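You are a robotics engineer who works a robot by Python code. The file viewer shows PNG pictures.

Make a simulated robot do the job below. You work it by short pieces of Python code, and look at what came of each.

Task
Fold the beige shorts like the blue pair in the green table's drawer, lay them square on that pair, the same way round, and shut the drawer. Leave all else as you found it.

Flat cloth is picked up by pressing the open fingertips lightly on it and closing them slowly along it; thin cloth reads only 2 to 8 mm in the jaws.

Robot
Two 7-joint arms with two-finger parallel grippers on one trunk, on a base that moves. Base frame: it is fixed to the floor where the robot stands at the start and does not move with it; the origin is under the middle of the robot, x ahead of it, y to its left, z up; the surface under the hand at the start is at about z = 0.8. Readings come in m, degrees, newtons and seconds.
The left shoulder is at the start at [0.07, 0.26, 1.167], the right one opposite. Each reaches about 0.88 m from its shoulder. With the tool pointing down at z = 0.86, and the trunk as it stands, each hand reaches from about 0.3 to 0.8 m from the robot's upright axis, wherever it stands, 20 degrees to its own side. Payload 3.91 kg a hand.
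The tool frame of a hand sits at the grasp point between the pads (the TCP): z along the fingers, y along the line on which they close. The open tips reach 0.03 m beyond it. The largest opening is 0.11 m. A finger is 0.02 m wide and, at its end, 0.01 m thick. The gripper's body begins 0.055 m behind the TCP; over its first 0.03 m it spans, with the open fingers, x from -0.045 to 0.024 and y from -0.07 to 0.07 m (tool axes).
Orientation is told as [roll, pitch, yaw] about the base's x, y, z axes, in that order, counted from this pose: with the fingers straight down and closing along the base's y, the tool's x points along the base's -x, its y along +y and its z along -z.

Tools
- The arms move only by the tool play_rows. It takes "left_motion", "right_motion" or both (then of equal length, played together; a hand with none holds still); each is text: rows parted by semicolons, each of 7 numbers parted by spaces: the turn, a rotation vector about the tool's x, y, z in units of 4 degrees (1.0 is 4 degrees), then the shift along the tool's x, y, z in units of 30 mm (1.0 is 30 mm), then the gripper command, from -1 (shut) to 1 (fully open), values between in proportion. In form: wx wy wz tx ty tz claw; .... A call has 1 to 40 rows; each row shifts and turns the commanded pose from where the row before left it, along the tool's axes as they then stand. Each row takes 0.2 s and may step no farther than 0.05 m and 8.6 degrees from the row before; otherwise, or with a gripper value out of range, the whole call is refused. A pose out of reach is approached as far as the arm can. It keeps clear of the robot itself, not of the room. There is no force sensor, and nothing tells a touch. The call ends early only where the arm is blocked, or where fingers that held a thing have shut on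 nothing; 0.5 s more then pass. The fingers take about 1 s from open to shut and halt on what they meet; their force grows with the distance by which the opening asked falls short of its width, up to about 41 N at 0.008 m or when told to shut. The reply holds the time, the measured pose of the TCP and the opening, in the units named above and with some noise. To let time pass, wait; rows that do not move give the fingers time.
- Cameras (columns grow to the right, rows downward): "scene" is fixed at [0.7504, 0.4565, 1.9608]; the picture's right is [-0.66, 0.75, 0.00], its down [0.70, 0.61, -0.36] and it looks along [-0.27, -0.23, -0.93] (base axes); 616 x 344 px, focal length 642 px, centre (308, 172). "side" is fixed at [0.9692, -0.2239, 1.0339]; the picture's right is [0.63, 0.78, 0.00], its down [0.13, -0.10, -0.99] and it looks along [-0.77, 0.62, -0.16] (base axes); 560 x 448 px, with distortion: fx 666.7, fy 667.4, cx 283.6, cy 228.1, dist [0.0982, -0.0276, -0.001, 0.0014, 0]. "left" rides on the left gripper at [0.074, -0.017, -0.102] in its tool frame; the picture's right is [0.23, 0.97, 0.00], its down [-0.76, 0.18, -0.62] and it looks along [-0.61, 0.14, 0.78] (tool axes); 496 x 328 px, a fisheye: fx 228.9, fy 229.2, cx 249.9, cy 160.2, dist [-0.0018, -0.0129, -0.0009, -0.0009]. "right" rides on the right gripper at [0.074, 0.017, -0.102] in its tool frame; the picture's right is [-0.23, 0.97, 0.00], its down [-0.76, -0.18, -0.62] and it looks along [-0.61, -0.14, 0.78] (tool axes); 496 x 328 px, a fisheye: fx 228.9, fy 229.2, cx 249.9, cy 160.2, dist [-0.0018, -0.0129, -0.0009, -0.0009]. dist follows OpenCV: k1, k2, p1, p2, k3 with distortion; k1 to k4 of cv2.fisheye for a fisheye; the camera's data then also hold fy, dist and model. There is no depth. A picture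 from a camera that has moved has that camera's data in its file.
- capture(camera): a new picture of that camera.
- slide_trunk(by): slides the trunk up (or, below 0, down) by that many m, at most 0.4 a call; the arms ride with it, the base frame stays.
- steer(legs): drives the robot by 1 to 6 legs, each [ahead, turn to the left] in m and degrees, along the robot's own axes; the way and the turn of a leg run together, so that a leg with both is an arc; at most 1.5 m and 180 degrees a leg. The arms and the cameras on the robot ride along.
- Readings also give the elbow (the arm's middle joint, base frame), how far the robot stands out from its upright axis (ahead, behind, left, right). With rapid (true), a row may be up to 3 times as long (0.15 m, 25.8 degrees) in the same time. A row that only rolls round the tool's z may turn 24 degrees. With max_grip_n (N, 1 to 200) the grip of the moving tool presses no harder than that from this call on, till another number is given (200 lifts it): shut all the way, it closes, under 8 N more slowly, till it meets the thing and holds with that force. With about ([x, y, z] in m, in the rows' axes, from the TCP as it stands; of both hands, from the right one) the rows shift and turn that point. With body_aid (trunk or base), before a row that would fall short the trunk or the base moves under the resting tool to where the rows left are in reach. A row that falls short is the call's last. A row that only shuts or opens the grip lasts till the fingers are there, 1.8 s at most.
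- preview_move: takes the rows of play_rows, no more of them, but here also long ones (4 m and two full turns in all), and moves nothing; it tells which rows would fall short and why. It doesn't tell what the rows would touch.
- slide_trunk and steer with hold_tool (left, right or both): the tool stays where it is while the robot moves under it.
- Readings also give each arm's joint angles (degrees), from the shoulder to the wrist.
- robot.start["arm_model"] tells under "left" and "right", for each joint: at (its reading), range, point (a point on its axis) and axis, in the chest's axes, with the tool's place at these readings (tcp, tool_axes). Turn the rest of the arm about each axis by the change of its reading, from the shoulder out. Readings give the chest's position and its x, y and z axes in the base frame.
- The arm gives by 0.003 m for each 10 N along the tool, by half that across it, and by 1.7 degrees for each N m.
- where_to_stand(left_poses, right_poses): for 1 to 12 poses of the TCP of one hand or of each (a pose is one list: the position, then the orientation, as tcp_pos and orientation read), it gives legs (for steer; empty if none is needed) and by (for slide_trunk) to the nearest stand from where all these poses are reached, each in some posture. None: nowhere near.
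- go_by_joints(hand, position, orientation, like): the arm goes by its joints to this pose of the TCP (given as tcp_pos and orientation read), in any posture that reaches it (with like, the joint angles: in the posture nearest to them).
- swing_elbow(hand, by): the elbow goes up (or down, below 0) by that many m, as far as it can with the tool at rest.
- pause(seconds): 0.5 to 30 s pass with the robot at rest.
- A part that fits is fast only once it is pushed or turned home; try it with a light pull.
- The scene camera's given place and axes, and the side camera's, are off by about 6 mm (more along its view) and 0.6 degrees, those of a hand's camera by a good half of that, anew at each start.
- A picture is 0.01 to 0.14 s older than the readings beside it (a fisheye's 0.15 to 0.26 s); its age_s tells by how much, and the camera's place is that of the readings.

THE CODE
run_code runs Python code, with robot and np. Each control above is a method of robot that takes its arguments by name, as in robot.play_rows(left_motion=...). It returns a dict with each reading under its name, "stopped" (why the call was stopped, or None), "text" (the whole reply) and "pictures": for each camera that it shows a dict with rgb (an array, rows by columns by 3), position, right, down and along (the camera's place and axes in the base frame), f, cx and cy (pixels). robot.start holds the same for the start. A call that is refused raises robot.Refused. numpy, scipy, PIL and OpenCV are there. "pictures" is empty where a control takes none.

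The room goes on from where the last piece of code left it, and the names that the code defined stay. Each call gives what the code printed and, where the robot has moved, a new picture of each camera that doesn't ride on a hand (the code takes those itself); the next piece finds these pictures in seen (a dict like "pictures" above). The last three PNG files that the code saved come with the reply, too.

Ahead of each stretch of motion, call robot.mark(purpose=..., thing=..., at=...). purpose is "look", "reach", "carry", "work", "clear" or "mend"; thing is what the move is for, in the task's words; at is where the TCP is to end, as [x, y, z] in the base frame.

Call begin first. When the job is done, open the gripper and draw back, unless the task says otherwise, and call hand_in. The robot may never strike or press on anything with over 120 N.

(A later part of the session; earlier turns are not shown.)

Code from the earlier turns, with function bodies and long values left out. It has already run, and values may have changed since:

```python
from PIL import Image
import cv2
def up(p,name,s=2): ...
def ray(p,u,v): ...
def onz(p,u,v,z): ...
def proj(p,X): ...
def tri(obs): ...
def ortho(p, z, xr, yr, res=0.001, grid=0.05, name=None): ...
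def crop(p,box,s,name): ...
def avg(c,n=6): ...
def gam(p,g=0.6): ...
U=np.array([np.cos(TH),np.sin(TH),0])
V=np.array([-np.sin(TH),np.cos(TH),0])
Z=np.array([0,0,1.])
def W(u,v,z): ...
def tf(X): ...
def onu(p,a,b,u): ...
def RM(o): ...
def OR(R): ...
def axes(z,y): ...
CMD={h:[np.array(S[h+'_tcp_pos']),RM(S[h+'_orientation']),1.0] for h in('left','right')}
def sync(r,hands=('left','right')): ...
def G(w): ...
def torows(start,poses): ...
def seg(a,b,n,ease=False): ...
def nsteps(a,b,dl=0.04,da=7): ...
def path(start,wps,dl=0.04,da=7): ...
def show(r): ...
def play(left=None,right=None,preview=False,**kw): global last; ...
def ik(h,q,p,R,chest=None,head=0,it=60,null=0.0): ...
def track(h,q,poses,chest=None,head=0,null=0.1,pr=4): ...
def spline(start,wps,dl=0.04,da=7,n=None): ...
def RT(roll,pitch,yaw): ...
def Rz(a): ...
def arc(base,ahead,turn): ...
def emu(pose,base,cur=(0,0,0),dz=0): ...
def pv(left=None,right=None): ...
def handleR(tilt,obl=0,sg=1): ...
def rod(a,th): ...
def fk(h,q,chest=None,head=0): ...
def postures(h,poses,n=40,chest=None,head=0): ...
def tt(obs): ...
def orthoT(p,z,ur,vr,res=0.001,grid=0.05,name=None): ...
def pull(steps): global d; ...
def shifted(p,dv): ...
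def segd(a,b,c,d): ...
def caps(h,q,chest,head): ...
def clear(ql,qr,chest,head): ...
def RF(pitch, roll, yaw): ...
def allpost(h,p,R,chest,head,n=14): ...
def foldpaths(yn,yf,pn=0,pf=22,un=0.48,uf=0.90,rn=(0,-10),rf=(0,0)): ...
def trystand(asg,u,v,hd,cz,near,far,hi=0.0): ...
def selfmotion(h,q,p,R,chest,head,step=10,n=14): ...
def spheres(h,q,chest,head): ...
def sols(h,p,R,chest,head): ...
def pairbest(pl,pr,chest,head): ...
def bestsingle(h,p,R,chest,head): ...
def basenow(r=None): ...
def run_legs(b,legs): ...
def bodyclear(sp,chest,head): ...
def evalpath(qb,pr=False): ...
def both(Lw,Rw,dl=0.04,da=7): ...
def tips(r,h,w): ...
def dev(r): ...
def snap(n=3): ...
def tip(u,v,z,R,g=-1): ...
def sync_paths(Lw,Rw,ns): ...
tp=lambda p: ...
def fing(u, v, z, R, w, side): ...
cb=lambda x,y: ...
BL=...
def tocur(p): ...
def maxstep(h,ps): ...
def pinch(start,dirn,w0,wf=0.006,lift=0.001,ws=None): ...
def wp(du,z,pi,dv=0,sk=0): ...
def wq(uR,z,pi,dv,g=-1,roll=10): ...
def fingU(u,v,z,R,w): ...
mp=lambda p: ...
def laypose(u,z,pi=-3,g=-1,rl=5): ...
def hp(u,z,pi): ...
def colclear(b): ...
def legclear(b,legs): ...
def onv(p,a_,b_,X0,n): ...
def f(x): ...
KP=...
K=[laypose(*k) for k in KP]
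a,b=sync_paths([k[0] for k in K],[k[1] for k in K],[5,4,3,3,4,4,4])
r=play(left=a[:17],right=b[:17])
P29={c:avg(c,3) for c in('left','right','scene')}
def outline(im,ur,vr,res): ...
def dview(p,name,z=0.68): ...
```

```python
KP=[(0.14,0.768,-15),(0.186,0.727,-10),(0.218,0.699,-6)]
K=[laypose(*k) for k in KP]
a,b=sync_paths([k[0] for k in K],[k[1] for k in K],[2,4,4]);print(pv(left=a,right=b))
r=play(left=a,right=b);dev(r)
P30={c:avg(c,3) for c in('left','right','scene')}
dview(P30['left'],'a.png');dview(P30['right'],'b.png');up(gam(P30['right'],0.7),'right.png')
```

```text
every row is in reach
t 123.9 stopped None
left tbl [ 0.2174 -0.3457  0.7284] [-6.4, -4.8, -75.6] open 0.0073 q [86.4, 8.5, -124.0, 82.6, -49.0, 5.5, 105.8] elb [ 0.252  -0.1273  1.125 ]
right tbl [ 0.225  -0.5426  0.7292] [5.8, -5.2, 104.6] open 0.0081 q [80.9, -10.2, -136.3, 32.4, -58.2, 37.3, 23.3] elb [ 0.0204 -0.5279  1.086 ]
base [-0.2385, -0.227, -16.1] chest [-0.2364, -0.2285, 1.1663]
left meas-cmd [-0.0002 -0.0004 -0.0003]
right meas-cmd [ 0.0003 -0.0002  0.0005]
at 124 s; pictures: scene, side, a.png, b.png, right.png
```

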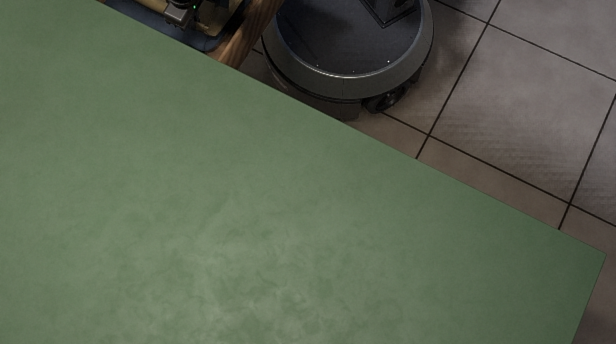

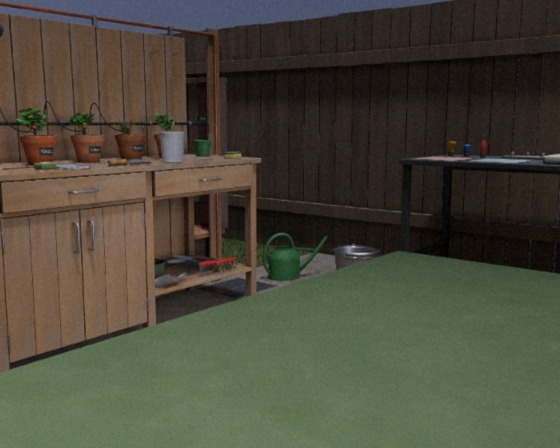

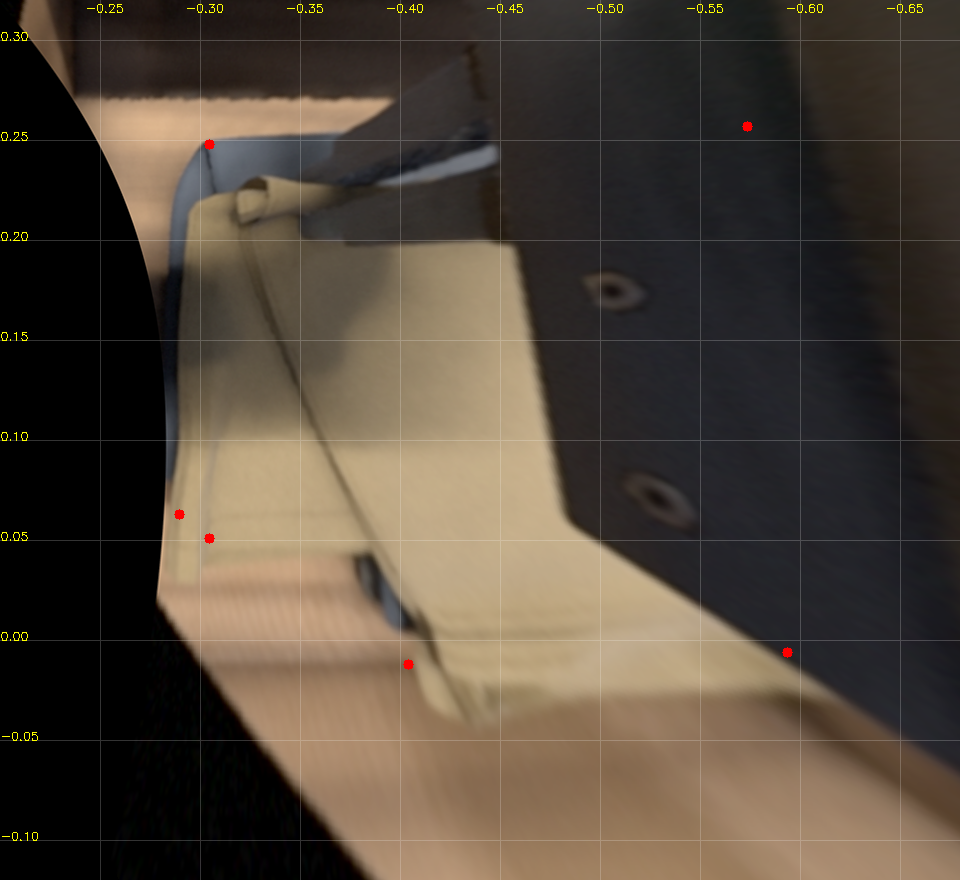

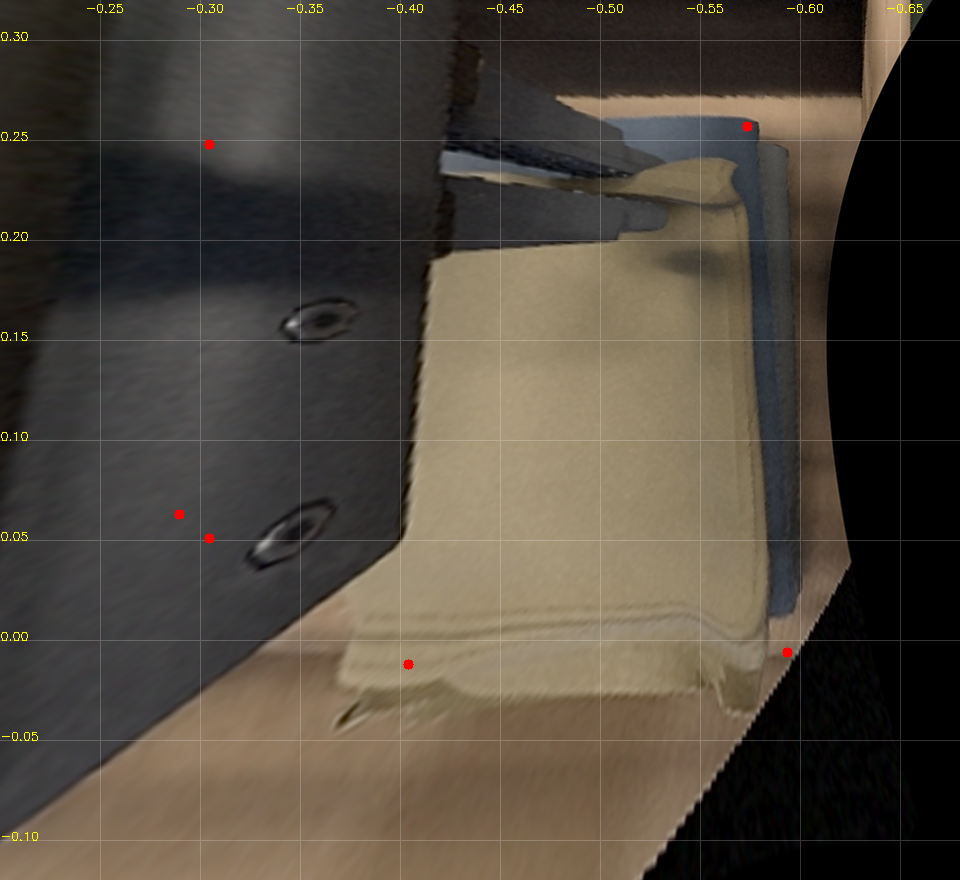

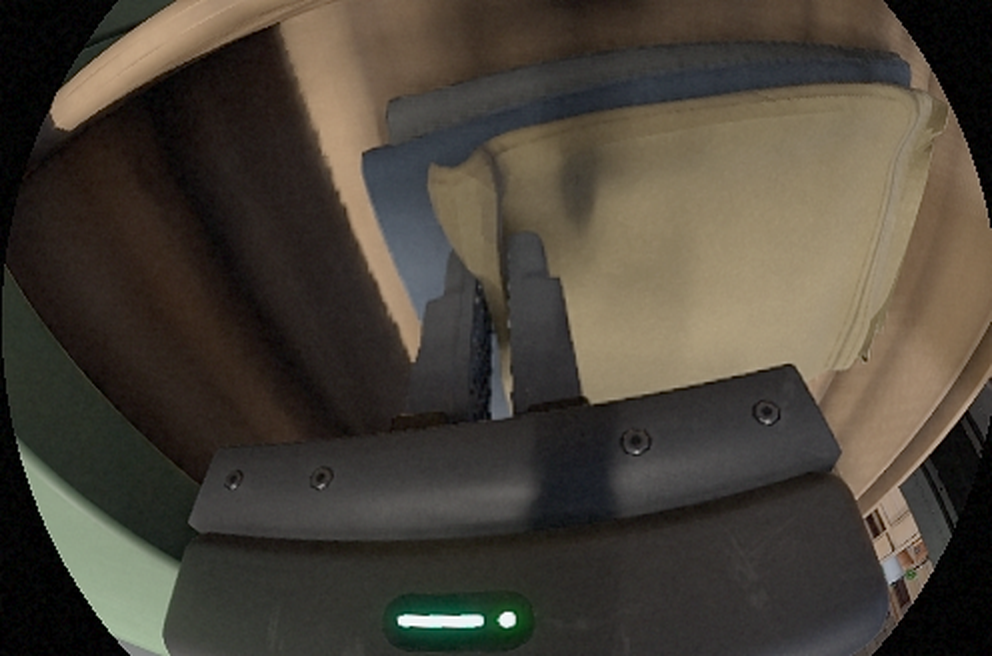

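```python
sh=-0.002*V
def lp(u,z,pi,g=-1): return [(p[0]+sh,p[1],p[2]) for p in laypose(u,z,pi,g)]
K=[lp(0.225,0.697,-3),lp(0.225,0.70,-3,G(0.025)),lp(0.224,0.708,-3,G(0.05))]
a,b=sync_paths([k[0] for k in K],[k[1] for k in K],[2,2,2])
a=[(p[0],p[1],-1 if i<2 else p[2]) for i,p in enumerate(a)];b=[(p[0],p[1],-1 if i<2 else p[2]) for i,p in enumerate(b)]
a[2]=(a[2][0],a[2][1],G(0.016));b[2]=(b[2][0],b[2][1],G(0.016))
print(pv(left=a,right=b),tf(b[-1][0]+b[-1][1]@np.array([0.024,-0.07,-0.085])))
robot.mark(purpose='clear',thing="the folded beige shorts (let go)",at=[float(x) for x in b[-1][0]])
r=play(left=a,right=b);dev(r)
P31={c:avg(c,3) for c in('left','right','scene')}
dview(P31['left'],'a.png');dview(P31['right'],'b.png');up(gam(P31['right'],0.7),'right.png')
```

```text
every row is in reach [ 0.3043 -0.5725  0.8168]
t 125.5 stopped None
left tbl [ 0.2225 -0.3472  0.7368] [-3.1, -4.7, -75.6] open 0.0504 q [88.3, 7.7, -125.3, 84.5, -49.0, 3.0, 108.3] elb [ 0.2509 -0.1322  1.137 ]
right tbl [ 0.2302 -0.5443  0.7379] [2.7, -4.9, 104.2] open 0.0501 q [82.8, -6.2, -129.5, 39.5, -58.1, 29.0, 24.7] elb [ 0.0161 -0.5525  1.1001]
base [-0.2385, -0.227, -16.1] chest [-0.2362, -0.2283, 1.1663]
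left meas-cmd [ 0.0005 -0.0001 -0.001 ]
right meas-cmd [ 0.0011 -0.0002  0.0001]
at 126 s; pictures: scene, side, a.png, b.png, right.png
```

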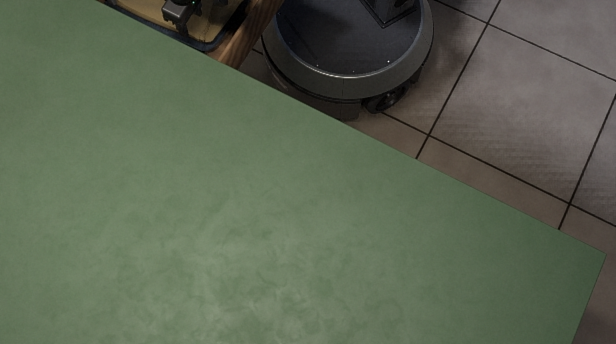

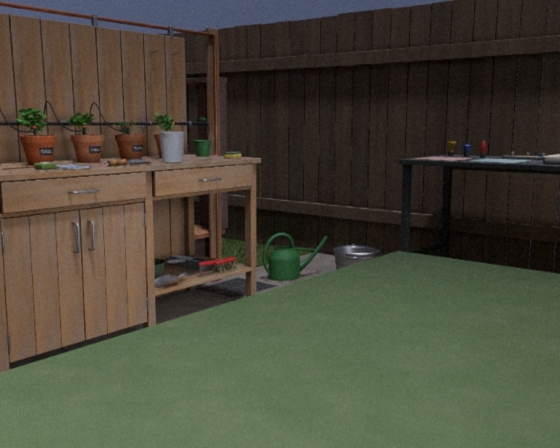

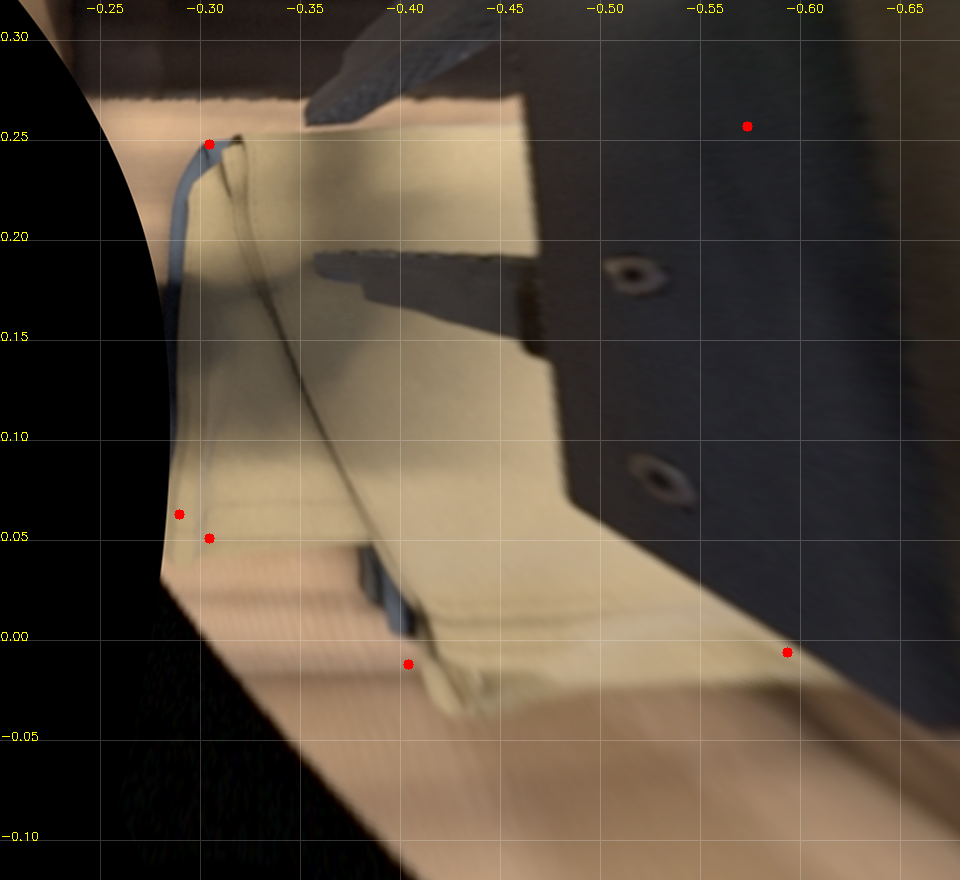

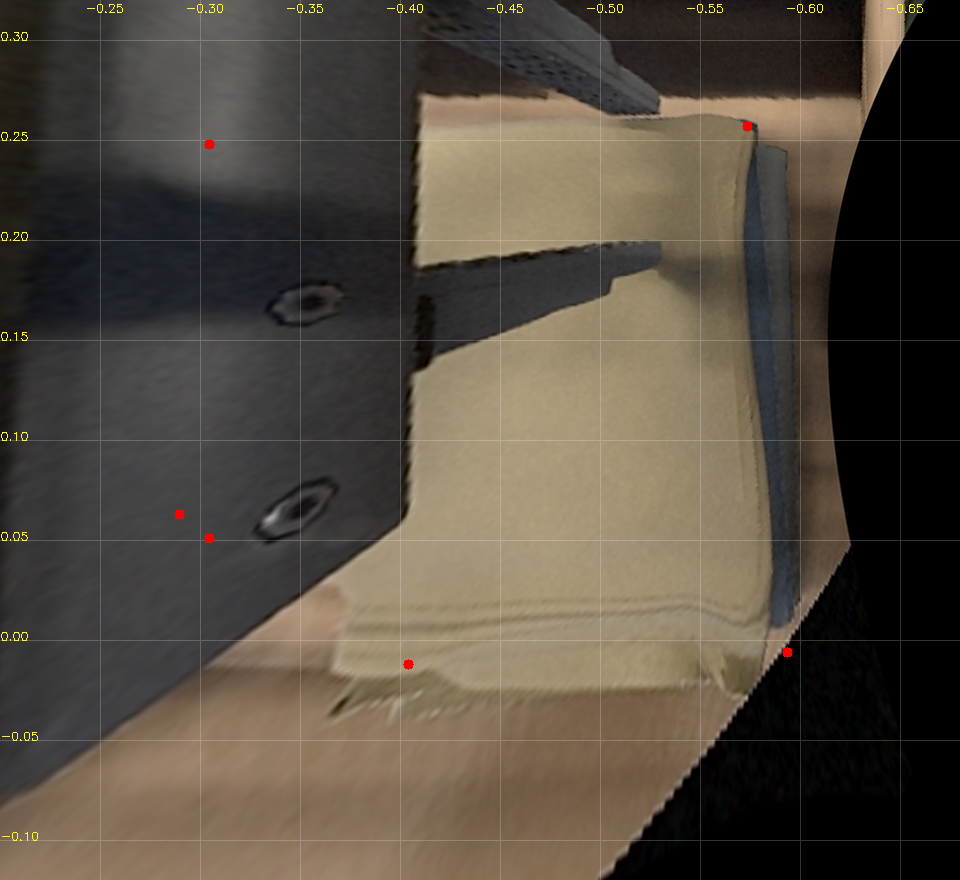

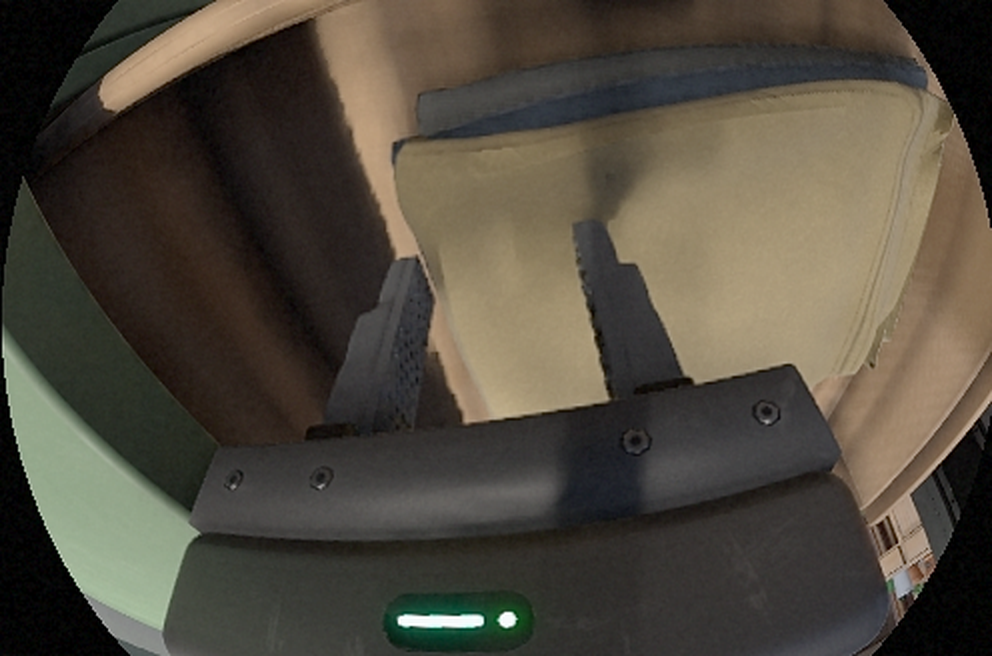

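```python
for dz in(0.10,0.14):
  for t0_,t1_,vv in((25,35,-0.436),(20,40,-0.46),(30,45,-0.48)):
    E=lambda p:(p[0]-dz*Z,p[1],p[2])
    Rw=[tip(0.10,-0.53,0.87,RF(3,3,90),G(0.03)),tip(-0.07,-0.49,0.85,RF(t0_*0.7,0,90),-1),tip(-0.135,vv,0.79,RF(t0_,0,90),-1),tip(-0.115,vv,0.74,RF(t0_,0,90),-1),tip(0.1,vv,0.74,RF((t0_+t1_)/2,0,90),-1),tip(0.31,vv,0.74,RF(t1_,0,90),-1)]
    Lw=[tip(0.2,-0.25,0.89,RF(-3,-5,260),G(0.07)),tip(0.19,-0.15,0.93,RF(-2,-3,250),G(0.1))]+[tip(0.18,-0.08,0.95,RF(0,0,245),1)]*4
    a,b=sync_paths([E(p) for p in Lw],[E(p) for p in Rw],[4,5,3,2,6,6]);print(dz,t0_,t1_,vv,pv(left=a,right=b))
```

```text
0.1 25 35 -0.436 right hand would fall short: row 10, 11, 12 (row 10: joint 3, 4 at its end (1 is at the shoulder); short by 0.01 m and 1.0 degrees; another posture of the arm reaches the last pose; with body_aid the robot looks for a place from which the rows are in reach)
0.1 20 40 -0.46 right hand would fall short: row 11 (row 11: joint 3, 4 at its end (1 is at the shoulder); short by 0.013 m and 1.0 degrees; another posture of the arm reaches the last pose; with body_aid the robot looks for a place from which the rows are in reach)
0.1 30 45 -0.48 right hand would fall short: row 10 (row 10: joint 3, 4 at its end (1 is at the shoulder); short by 0.012 m and 1.0 degrees; another posture of the arm reaches the last pose; with body_aid the robot looks for a place from which the rows are in reach)
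0.14 25 35 -0.436 right hand would fall short: row 11, 13, 14, 15, 16, 17, 18 (row 11: joint 3 at its end (1 is at the shoulder); short by 0.011 m and 1.0 degrees; another posture of the arm reaches the last pose; with body_aid the robot looks for a place from which the rows are in reach)
0.14 20 40 -0.46 every row is in reach
0.14 30 45 -0.48 every row is in reach
at 126 s; pictures: scene, side
```

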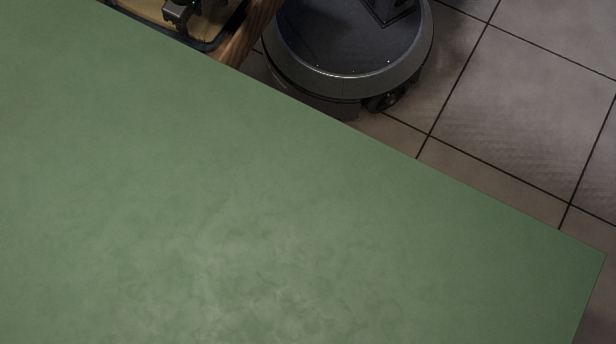

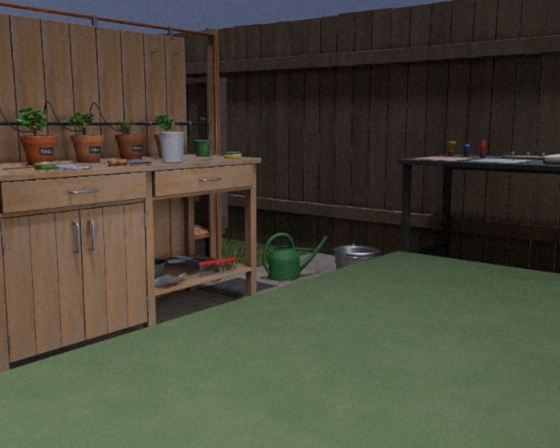

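```python
robot.mark(purpose='clear',thing="the folded beige shorts",at=[float(x) for x in CMD['right'][0]+0.14*Z])
r=robot.slide_trunk(by=0.14);show(r);last=r;sync(r)
P32={c:avg(c,6) for c in('left','right','scene')}
dview(P32['left'],'a.png',0.683);dview(P32['right'],'b.png',0.683);crop(gam(P32['scene'],0.7),(60,0,300,100),5,'c.png')
```

```text
t 127.9 stopped None
left tbl [ 0.2229 -0.3474  0.8762] [-3.2, -4.8, -75.7] open 0.0504 q [88.1, 7.8, -125.1, 84.4, -49.1, 2.9, 108.1] elb [ 0.2509 -0.1322  1.276 ]
right tbl [ 0.2303 -0.5449  0.8766] [2.8, -4.9, 104.2] open 0.0501 q [82.5, -6.3, -129.4, 39.0, -58.2, 29.1, 24.3] elb [ 0.0163 -0.5515  1.239 ]
base [-0.2385, -0.227, -16.1] chest [-0.2357, -0.2286, 1.3066]
at 128 s; pictures: scene, side, a.png, b.png, c.png
```

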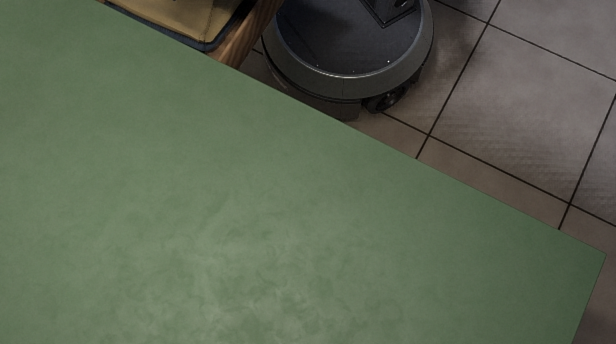

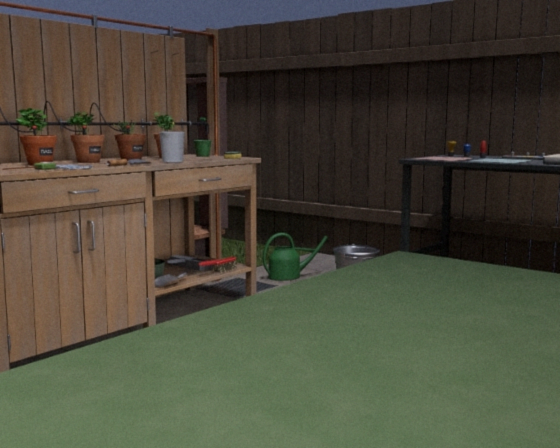

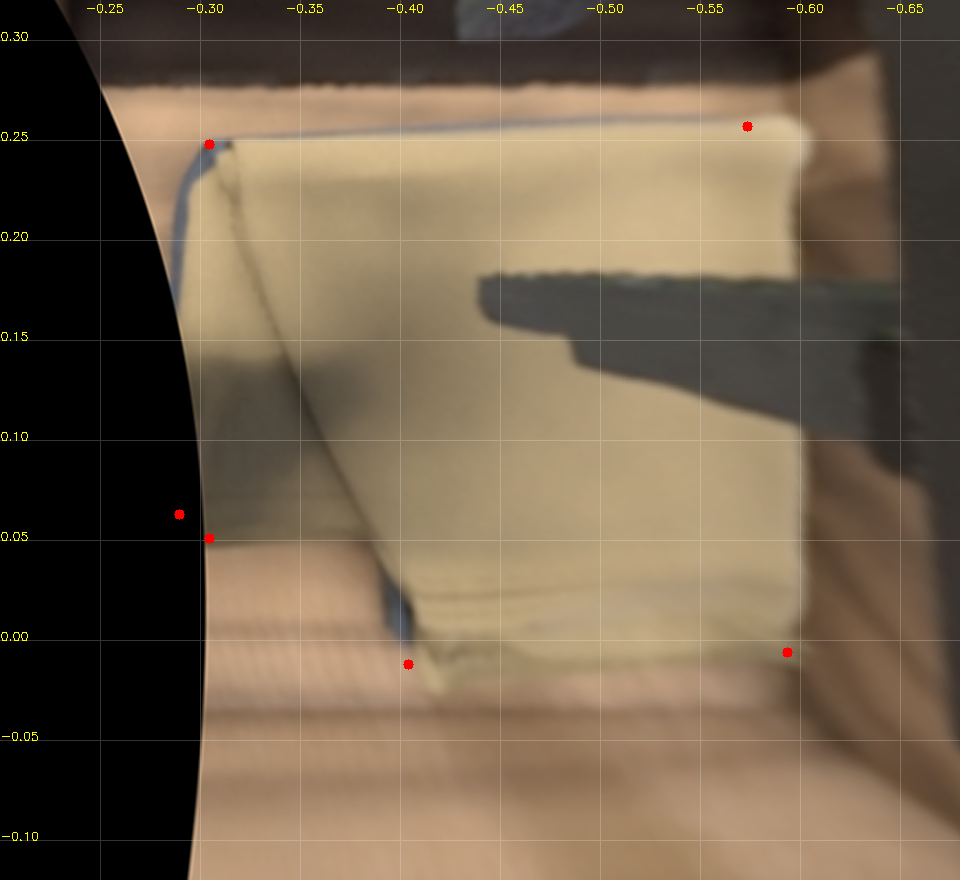

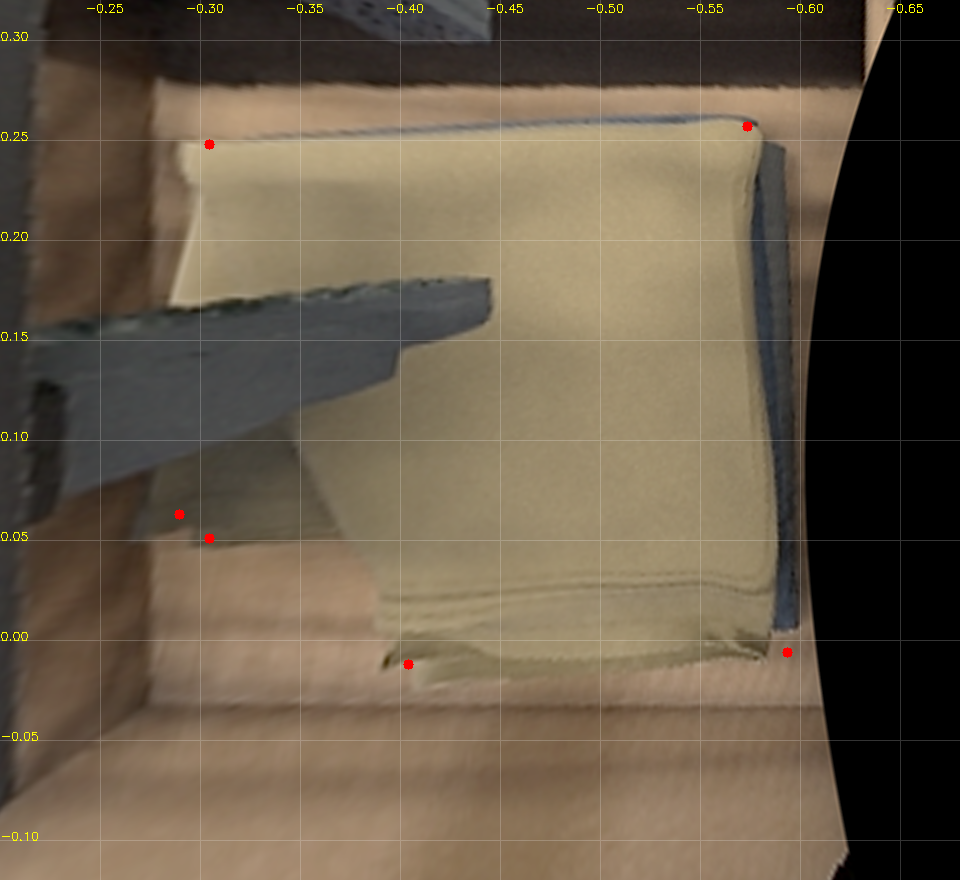

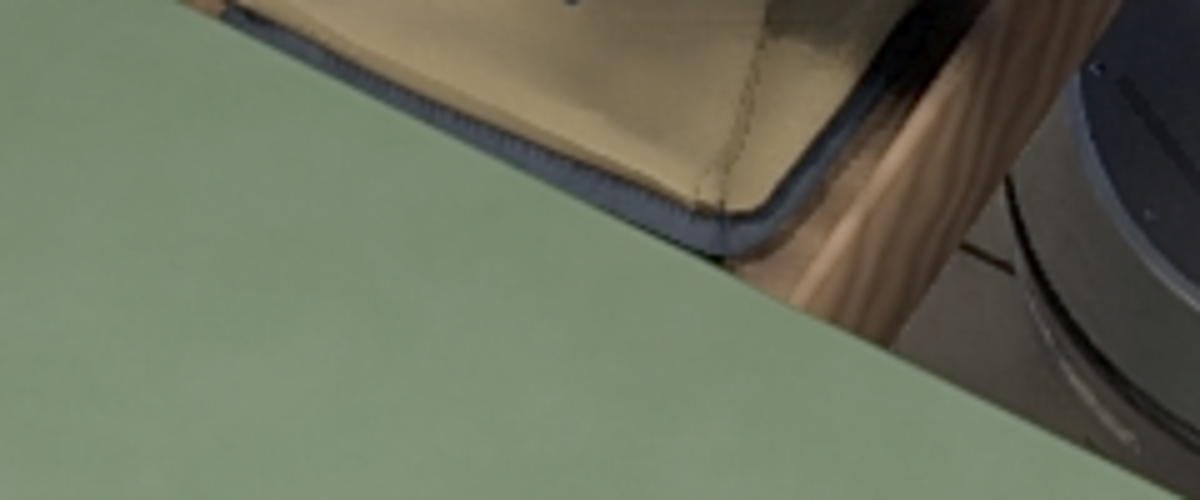

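```python
vv=-0.48
Rw=[tip(0.10,-0.53,0.86,RF(4,3,90),G(0.03)),tip(-0.07,-0.50,0.84,RF(21,0,90),-1),tip(-0.135,vv,0.79,RF(30,0,90),-1),tip(-0.118,vv,0.74,RF(30,0,90),-1)]
Lw=[tip(0.21,-0.27,0.88,RF(-3,-5,265),G(0.07)),tip(0.19,-0.16,0.92,RF(-2,-3,255),G(0.1)),tip(0.18,-0.11,0.94,RF(0,-1,250),1),tip(0.18,-0.10,0.945,RF(0,0,248),1)]
a,b=sync_paths(Lw,Rw,[4,5,3,3]);print(pv(left=a,right=b),maxstep('right',b),maxstep('left',a))
b=[(p[0],p[1],p[2] if p[2]>G(0.016) else -1) for p in b]
for p_ in b: print(tf(tp(p_)),round(p_[2],2))
```

```text
every row is in reach (np.float64(0.03893032236329918), np.float64(3.8943478388992343)) (np.float64(0.024646205082467246), np.float64(2.177223670334233))
[ 0.1974 -0.5402  0.8526] -0.18
[ 0.1654 -0.5373  0.8567] -0.27
[ 0.1329 -0.5339  0.8592] -0.36
[ 0.1  -0.53  0.86] -0.45
[ 0.0652 -0.5254  0.859 ] -0.56
[ 0.0286 -0.5197  0.8562] -0.67
[-0.0076 -0.5133  0.8518] -1
[-0.0412 -0.5066  0.8463] -1
[-0.07 -0.5   0.84] -1
[-0.0984 -0.492   0.8278] -1
[-0.1241 -0.4838  0.8089] -1
[-0.135 -0.48   0.79 ] -1
[-0.1341 -0.48    0.7733] -1
[-0.1298 -0.48    0.7565] -1
[-0.118 -0.48   0.74 ] -1
at 128 s; pictures: scene, side
```

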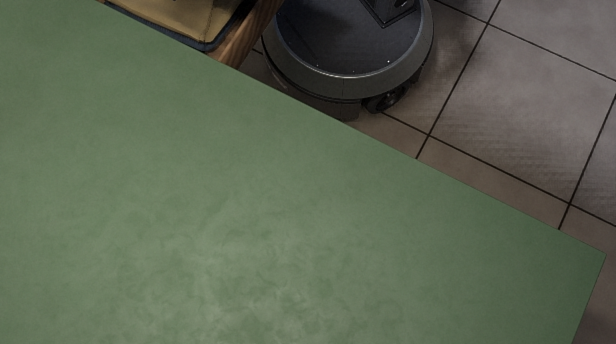

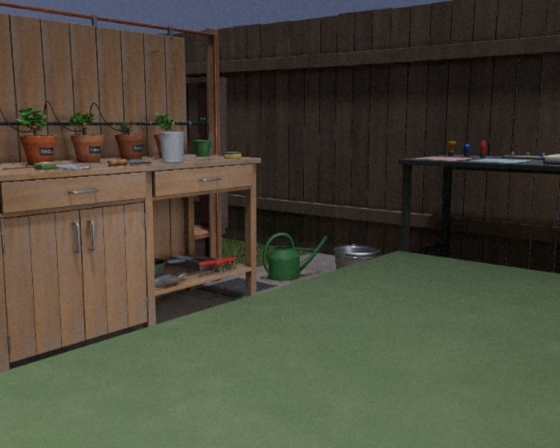

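```python
robot.mark(purpose='reach',thing="the drawer's front",at=[float(x) for x in b[-1][0]])
r=play(left=a,right=b);dev(r)
P33={c:avg(c,3) for c in('left','right')}
up(gam(P33['right'],0.7),'right.png');up(gam(P33['left'],0.8),'left.png')
print(proj(P33['right'],[W(-0.1305,-0.38,0.698),W(-0.1305,-0.49,0.698),W(-0.097,-0.375,0.70),W(-0.097,-0.493,0.70)])*2)
```

```text
t 131.8 stopped None
left tbl [ 0.1803 -0.099   0.9759] [0.1, 0.1, -100.2] open 0.11 q [100.9, 41.4, -124.2, 134.4, -64.7, -12.3, 93.5] elb [0.2771 0.0861 1.346 ]
right tbl [-0.133  -0.4791  0.7668] [-30.3, 0.0, 101.8] open 0.0 q [0.1, 47.2, -72.5, 121.7, 18.9, -55.1, -55.2] elb [-0.4513 -0.6686  1.027 ]
base [-0.2385, -0.227, -16.1] chest [-0.2362, -0.2283, 1.3059]
left meas-cmd [0.0003 0.001  0.0009]
right meas-cmd [-0.      0.0009  0.0008]
[[605.64172181 374.35738341]
 [577.04221011 170.6555906 ]
 [548.07794119 370.63873774]
 [497.68702534 166.13272737]]
at 132 s; pictures: scene, side, right.png, left.png
```

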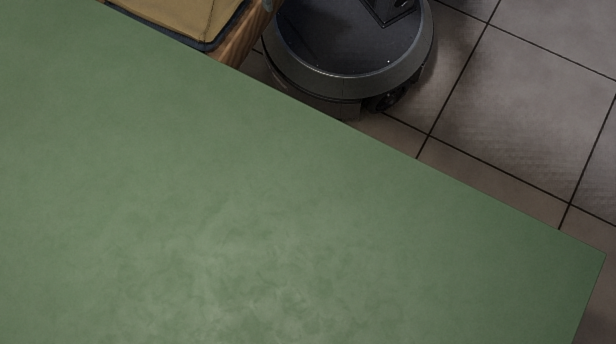

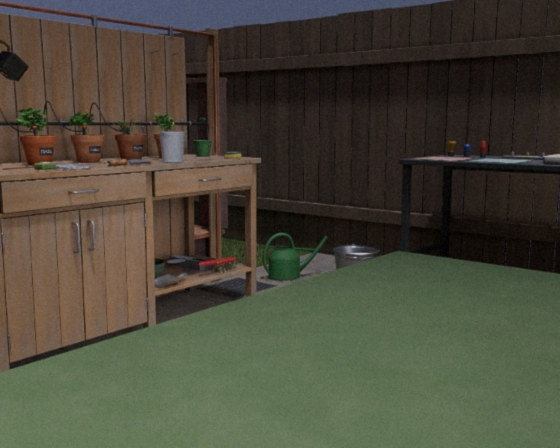

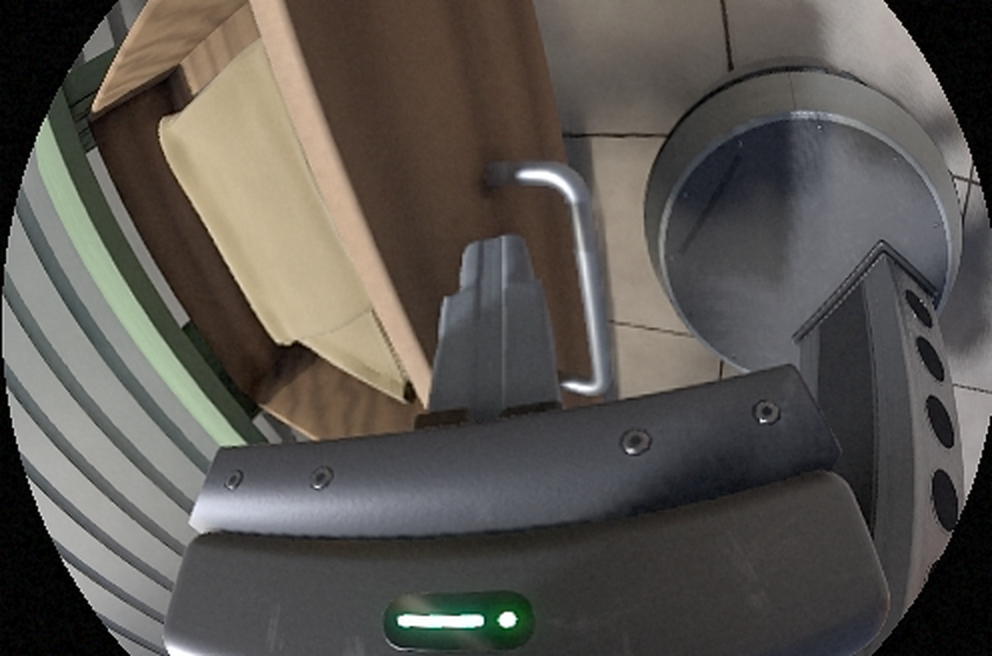

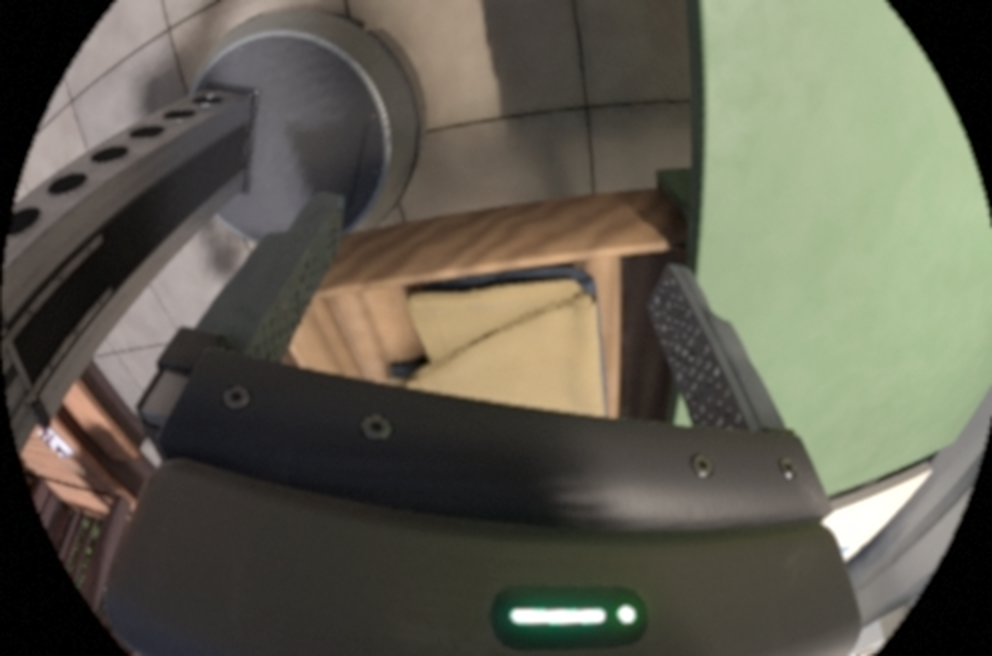

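```python
def pushpose(u): return tip(u,vv,0.738,RF(30+15*np.clip((u+0.118)/0.42,0,1),0,90),-1)
us=-0.118+np.cumsum([0.007,0.007,0.01,0.015,0.02,0.022,0.022,0.022,0.022,0.022,0.018,0.012,0.006])
rest=us[-1]+np.cumsum([0.008,0.015,0.02,0.022,0.022,0.022,0.022,0.022,0.02,0.016,0.012,0.008])
print(us[-1],rest[-1],pv(right=[pushpose(u) for u in list(us)+list(rest)+[0.305,0.316]]))
robot.mark(purpose='work',thing="the green table's drawer (push shut)",at=[float(x) for x in pushpose(0.305)[0]])
r=play(right=[pushpose(u) for u in us]);dev(r)
P34={c:avg(c,3) for c in('left','right','scene')}
up(gam(P34['right'],0.7),'right.png');up(gam(P34['left'],0.8),'left.png')
moved=tf(np.array(r['right_tcp_pos'])+0.03*RM(r['right_orientation'])[:,2])[0]+0.008+0.097;print('moved',moved)
dview(shifted(P34['scene'],-moved*U),'a.png',0.683)
```

```text
0.08699999999999997 0.29599999999999993 every row is in reach
t 134.8 stopped None
left tbl [ 0.1785 -0.0995  0.9764] [0.1, 0.2, -100.2] open 0.11 q [100.9, 41.3, -124.2, 134.4, -64.7, -12.4, 93.7] elb [0.2771 0.0861 1.346 ]
right tbl [ 0.0611 -0.4789  0.7622] [-36.3, 0.0, 102.2] open 0.0 q [18.3, 29.4, -64.0, 101.0, -8.8, -53.1, -38.3] elb [-0.3095 -0.6364  0.984 ]
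base [-0.2385, -0.227, -16.1] chest [-0.2382, -0.229, 1.3058]
left meas-cmd [-0.0015  0.0005  0.0014]
right meas-cmd [-0.0077  0.0011  0.0003]
moved 0.1838
at 135 s; pictures: scene, side, right.png, left.png, a.png
```

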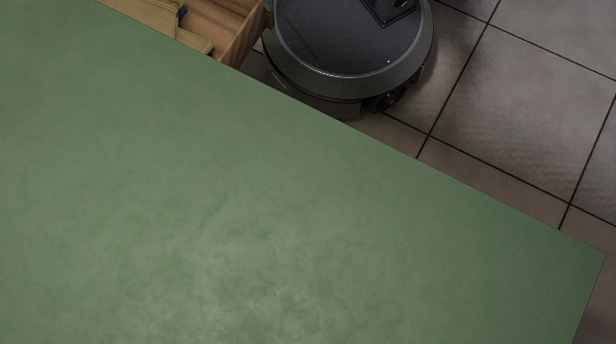

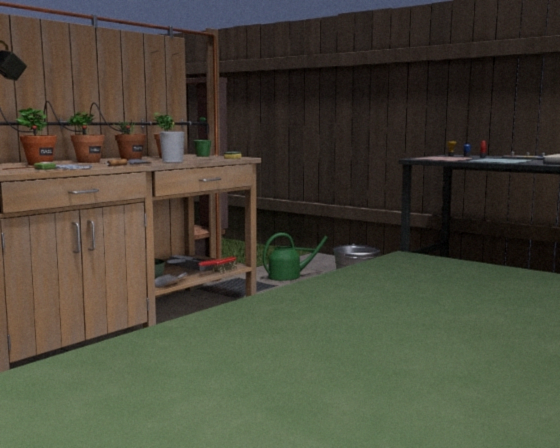

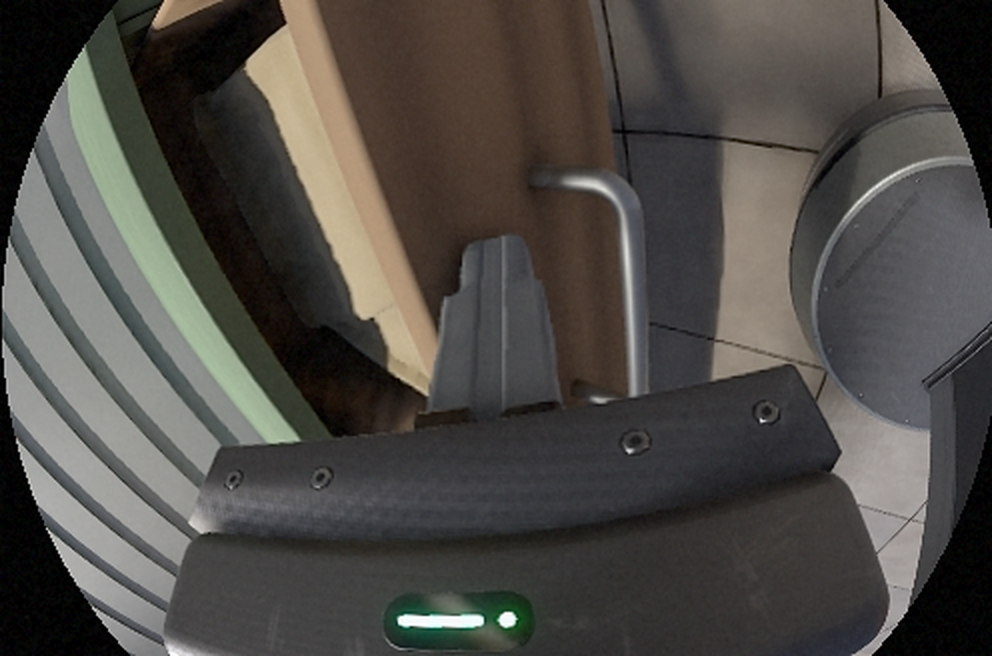

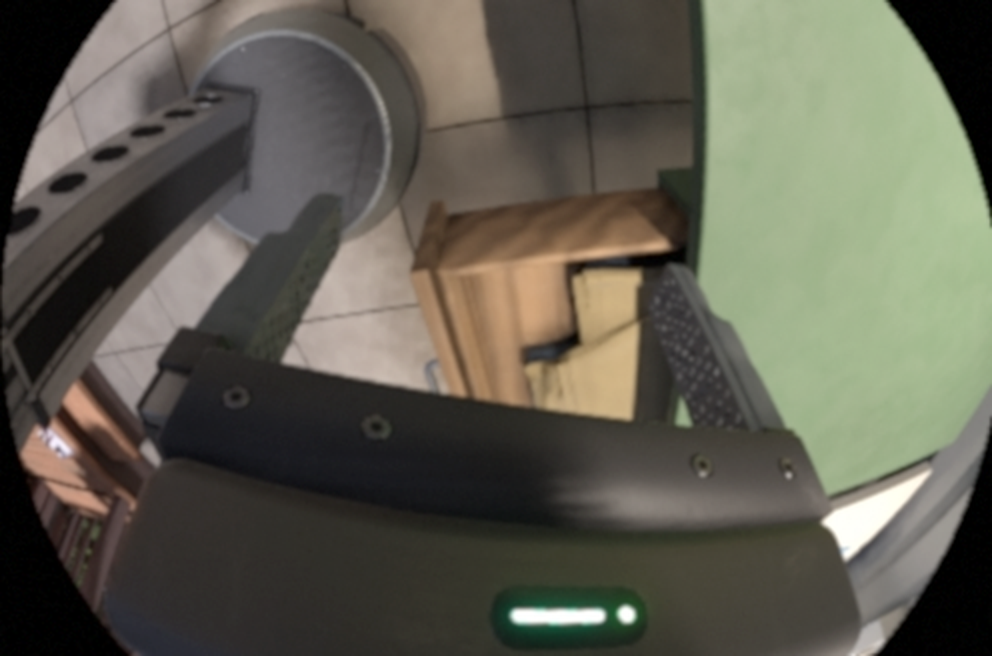

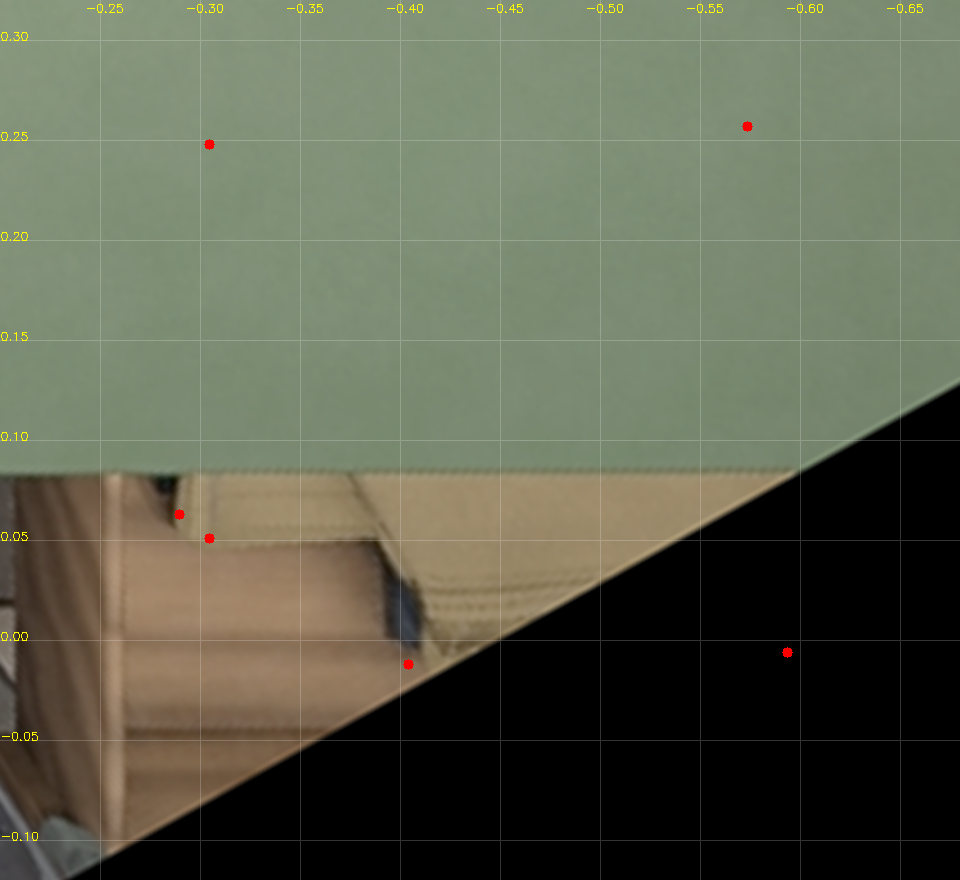

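```python
r=play(right=[pushpose(u) for u in list(rest)+[0.303,0.309,0.313,0.316]]);dev(r)
ucur=0.316
print('tip',tf(np.array(r['right_tcp_pos'])+0.03*RM(r['right_orientation'])[:,2]))
P35={c:avg(c,3) for c in('left','right')}
up(gam(P35['right'],0.7),'right.png');up(gam(P35['left'],0.8),'left.png')
```

```text
t 138.2 stopped None
left tbl [ 0.1784 -0.0992  0.9764] [0.2, 0.1, -100.2] open 0.11 q [100.9, 41.3, -124.2, 134.4, -64.7, -12.4, 93.7] elb [0.2771 0.0861 1.346 ]
right tbl [ 0.2862 -0.4785  0.7586] [-44.1, -0.1, 102.2] open 0.0 q [37.7, 3.5, -61.8, 52.3, -9.6, -30.4, -43.1] elb [-0.1229 -0.5474  1.015 ]
base [-0.2385, -0.227, -16.1] chest [-0.2384, -0.2286, 1.3058]
left meas-cmd [-0.0016  0.0008  0.0014]
right meas-cmd [-0.0086  0.0015 -0.0006]
tip [ 0.3071 -0.4784  0.7371]
at 138 s; pictures: scene, side, right.png, left.png
```

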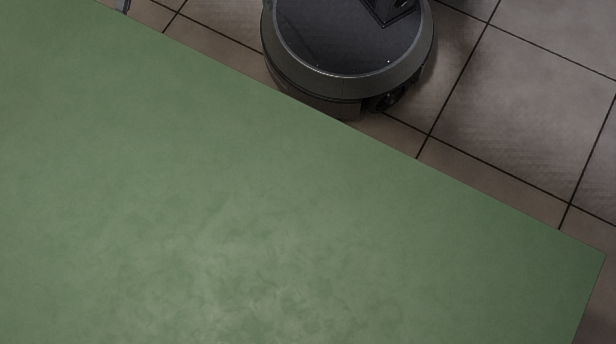

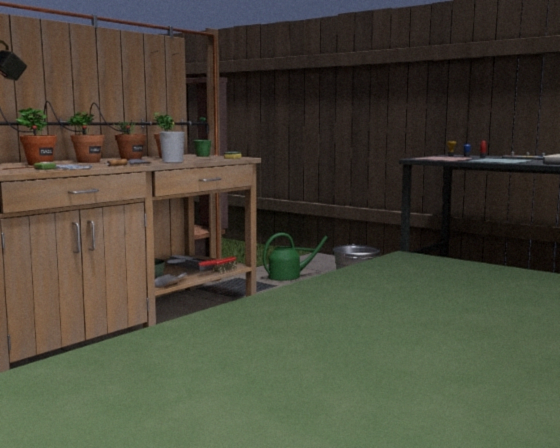

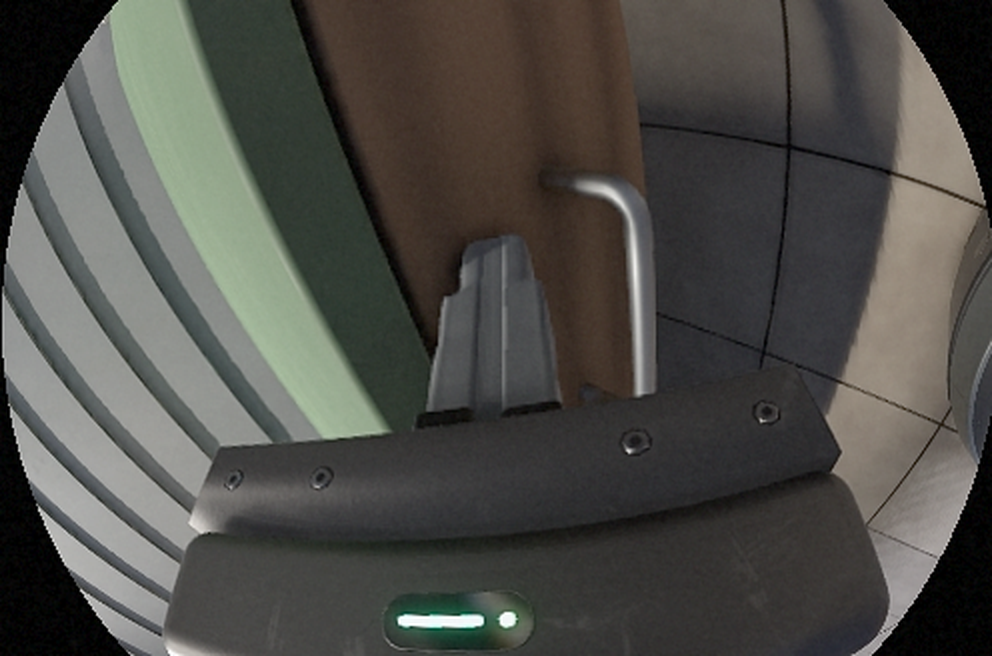

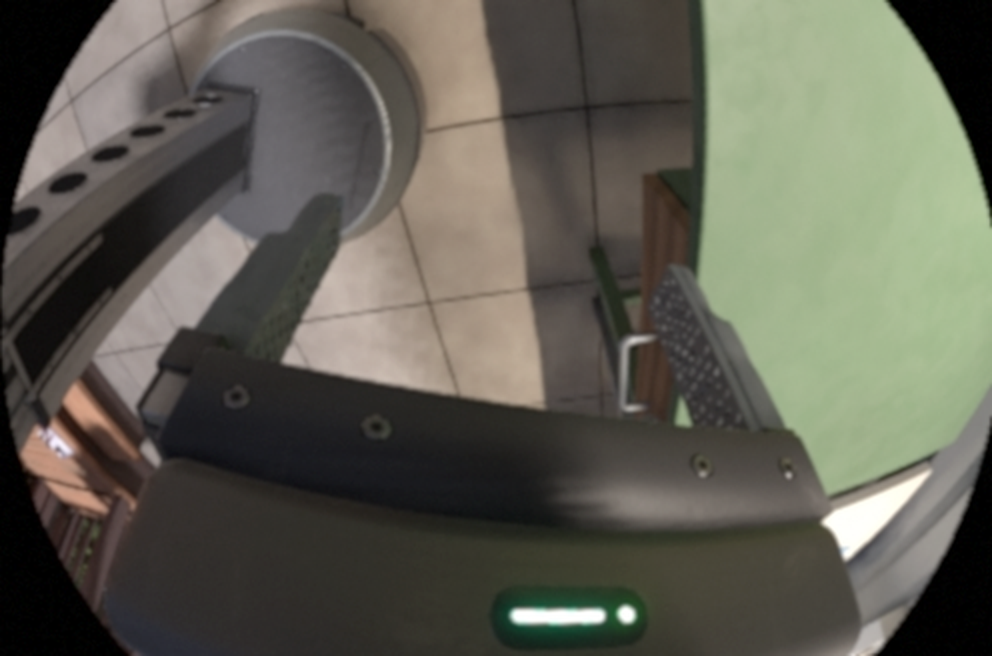

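```python
for k in range(3):
    prev=tf(last['right_tcp_pos'])[0];ucur+=0.005
    r=play(right=[pushpose(ucur-0.0025),pushpose(ucur)]);dev(r)
    adv=tf(r['right_tcp_pos'])[0]-prev;print('advance',adv)
    if adv<0.003 or r['stopped']: break
```

```text
t 139.1 stopped None
left tbl [ 0.1769 -0.0992  0.9771] [0.3, 0.2, -100.2] open 0.11 q [100.9, 41.3, -124.2, 134.4, -64.7, -12.4, 93.7] elb [0.2768 0.0851 1.346 ]
right tbl [ 0.2863 -0.4785  0.7587] [-43.9, -0.1, 102.2] open 0.0 q [38.0, 3.1, -61.7, 51.4, -10.0, -30.3, -43.1] elb [-0.1205 -0.5459  1.016 ]
base [-0.2386, -0.227, -16.1] chest [-0.2405, -0.2288, 1.3059]
left meas-cmd [-0.0031  0.0008  0.0021]
right meas-cmd [-0.0135  0.0015 -0.0005]
advance 9.999999999998899e-05
at 139 s; pictures: scene, side
```

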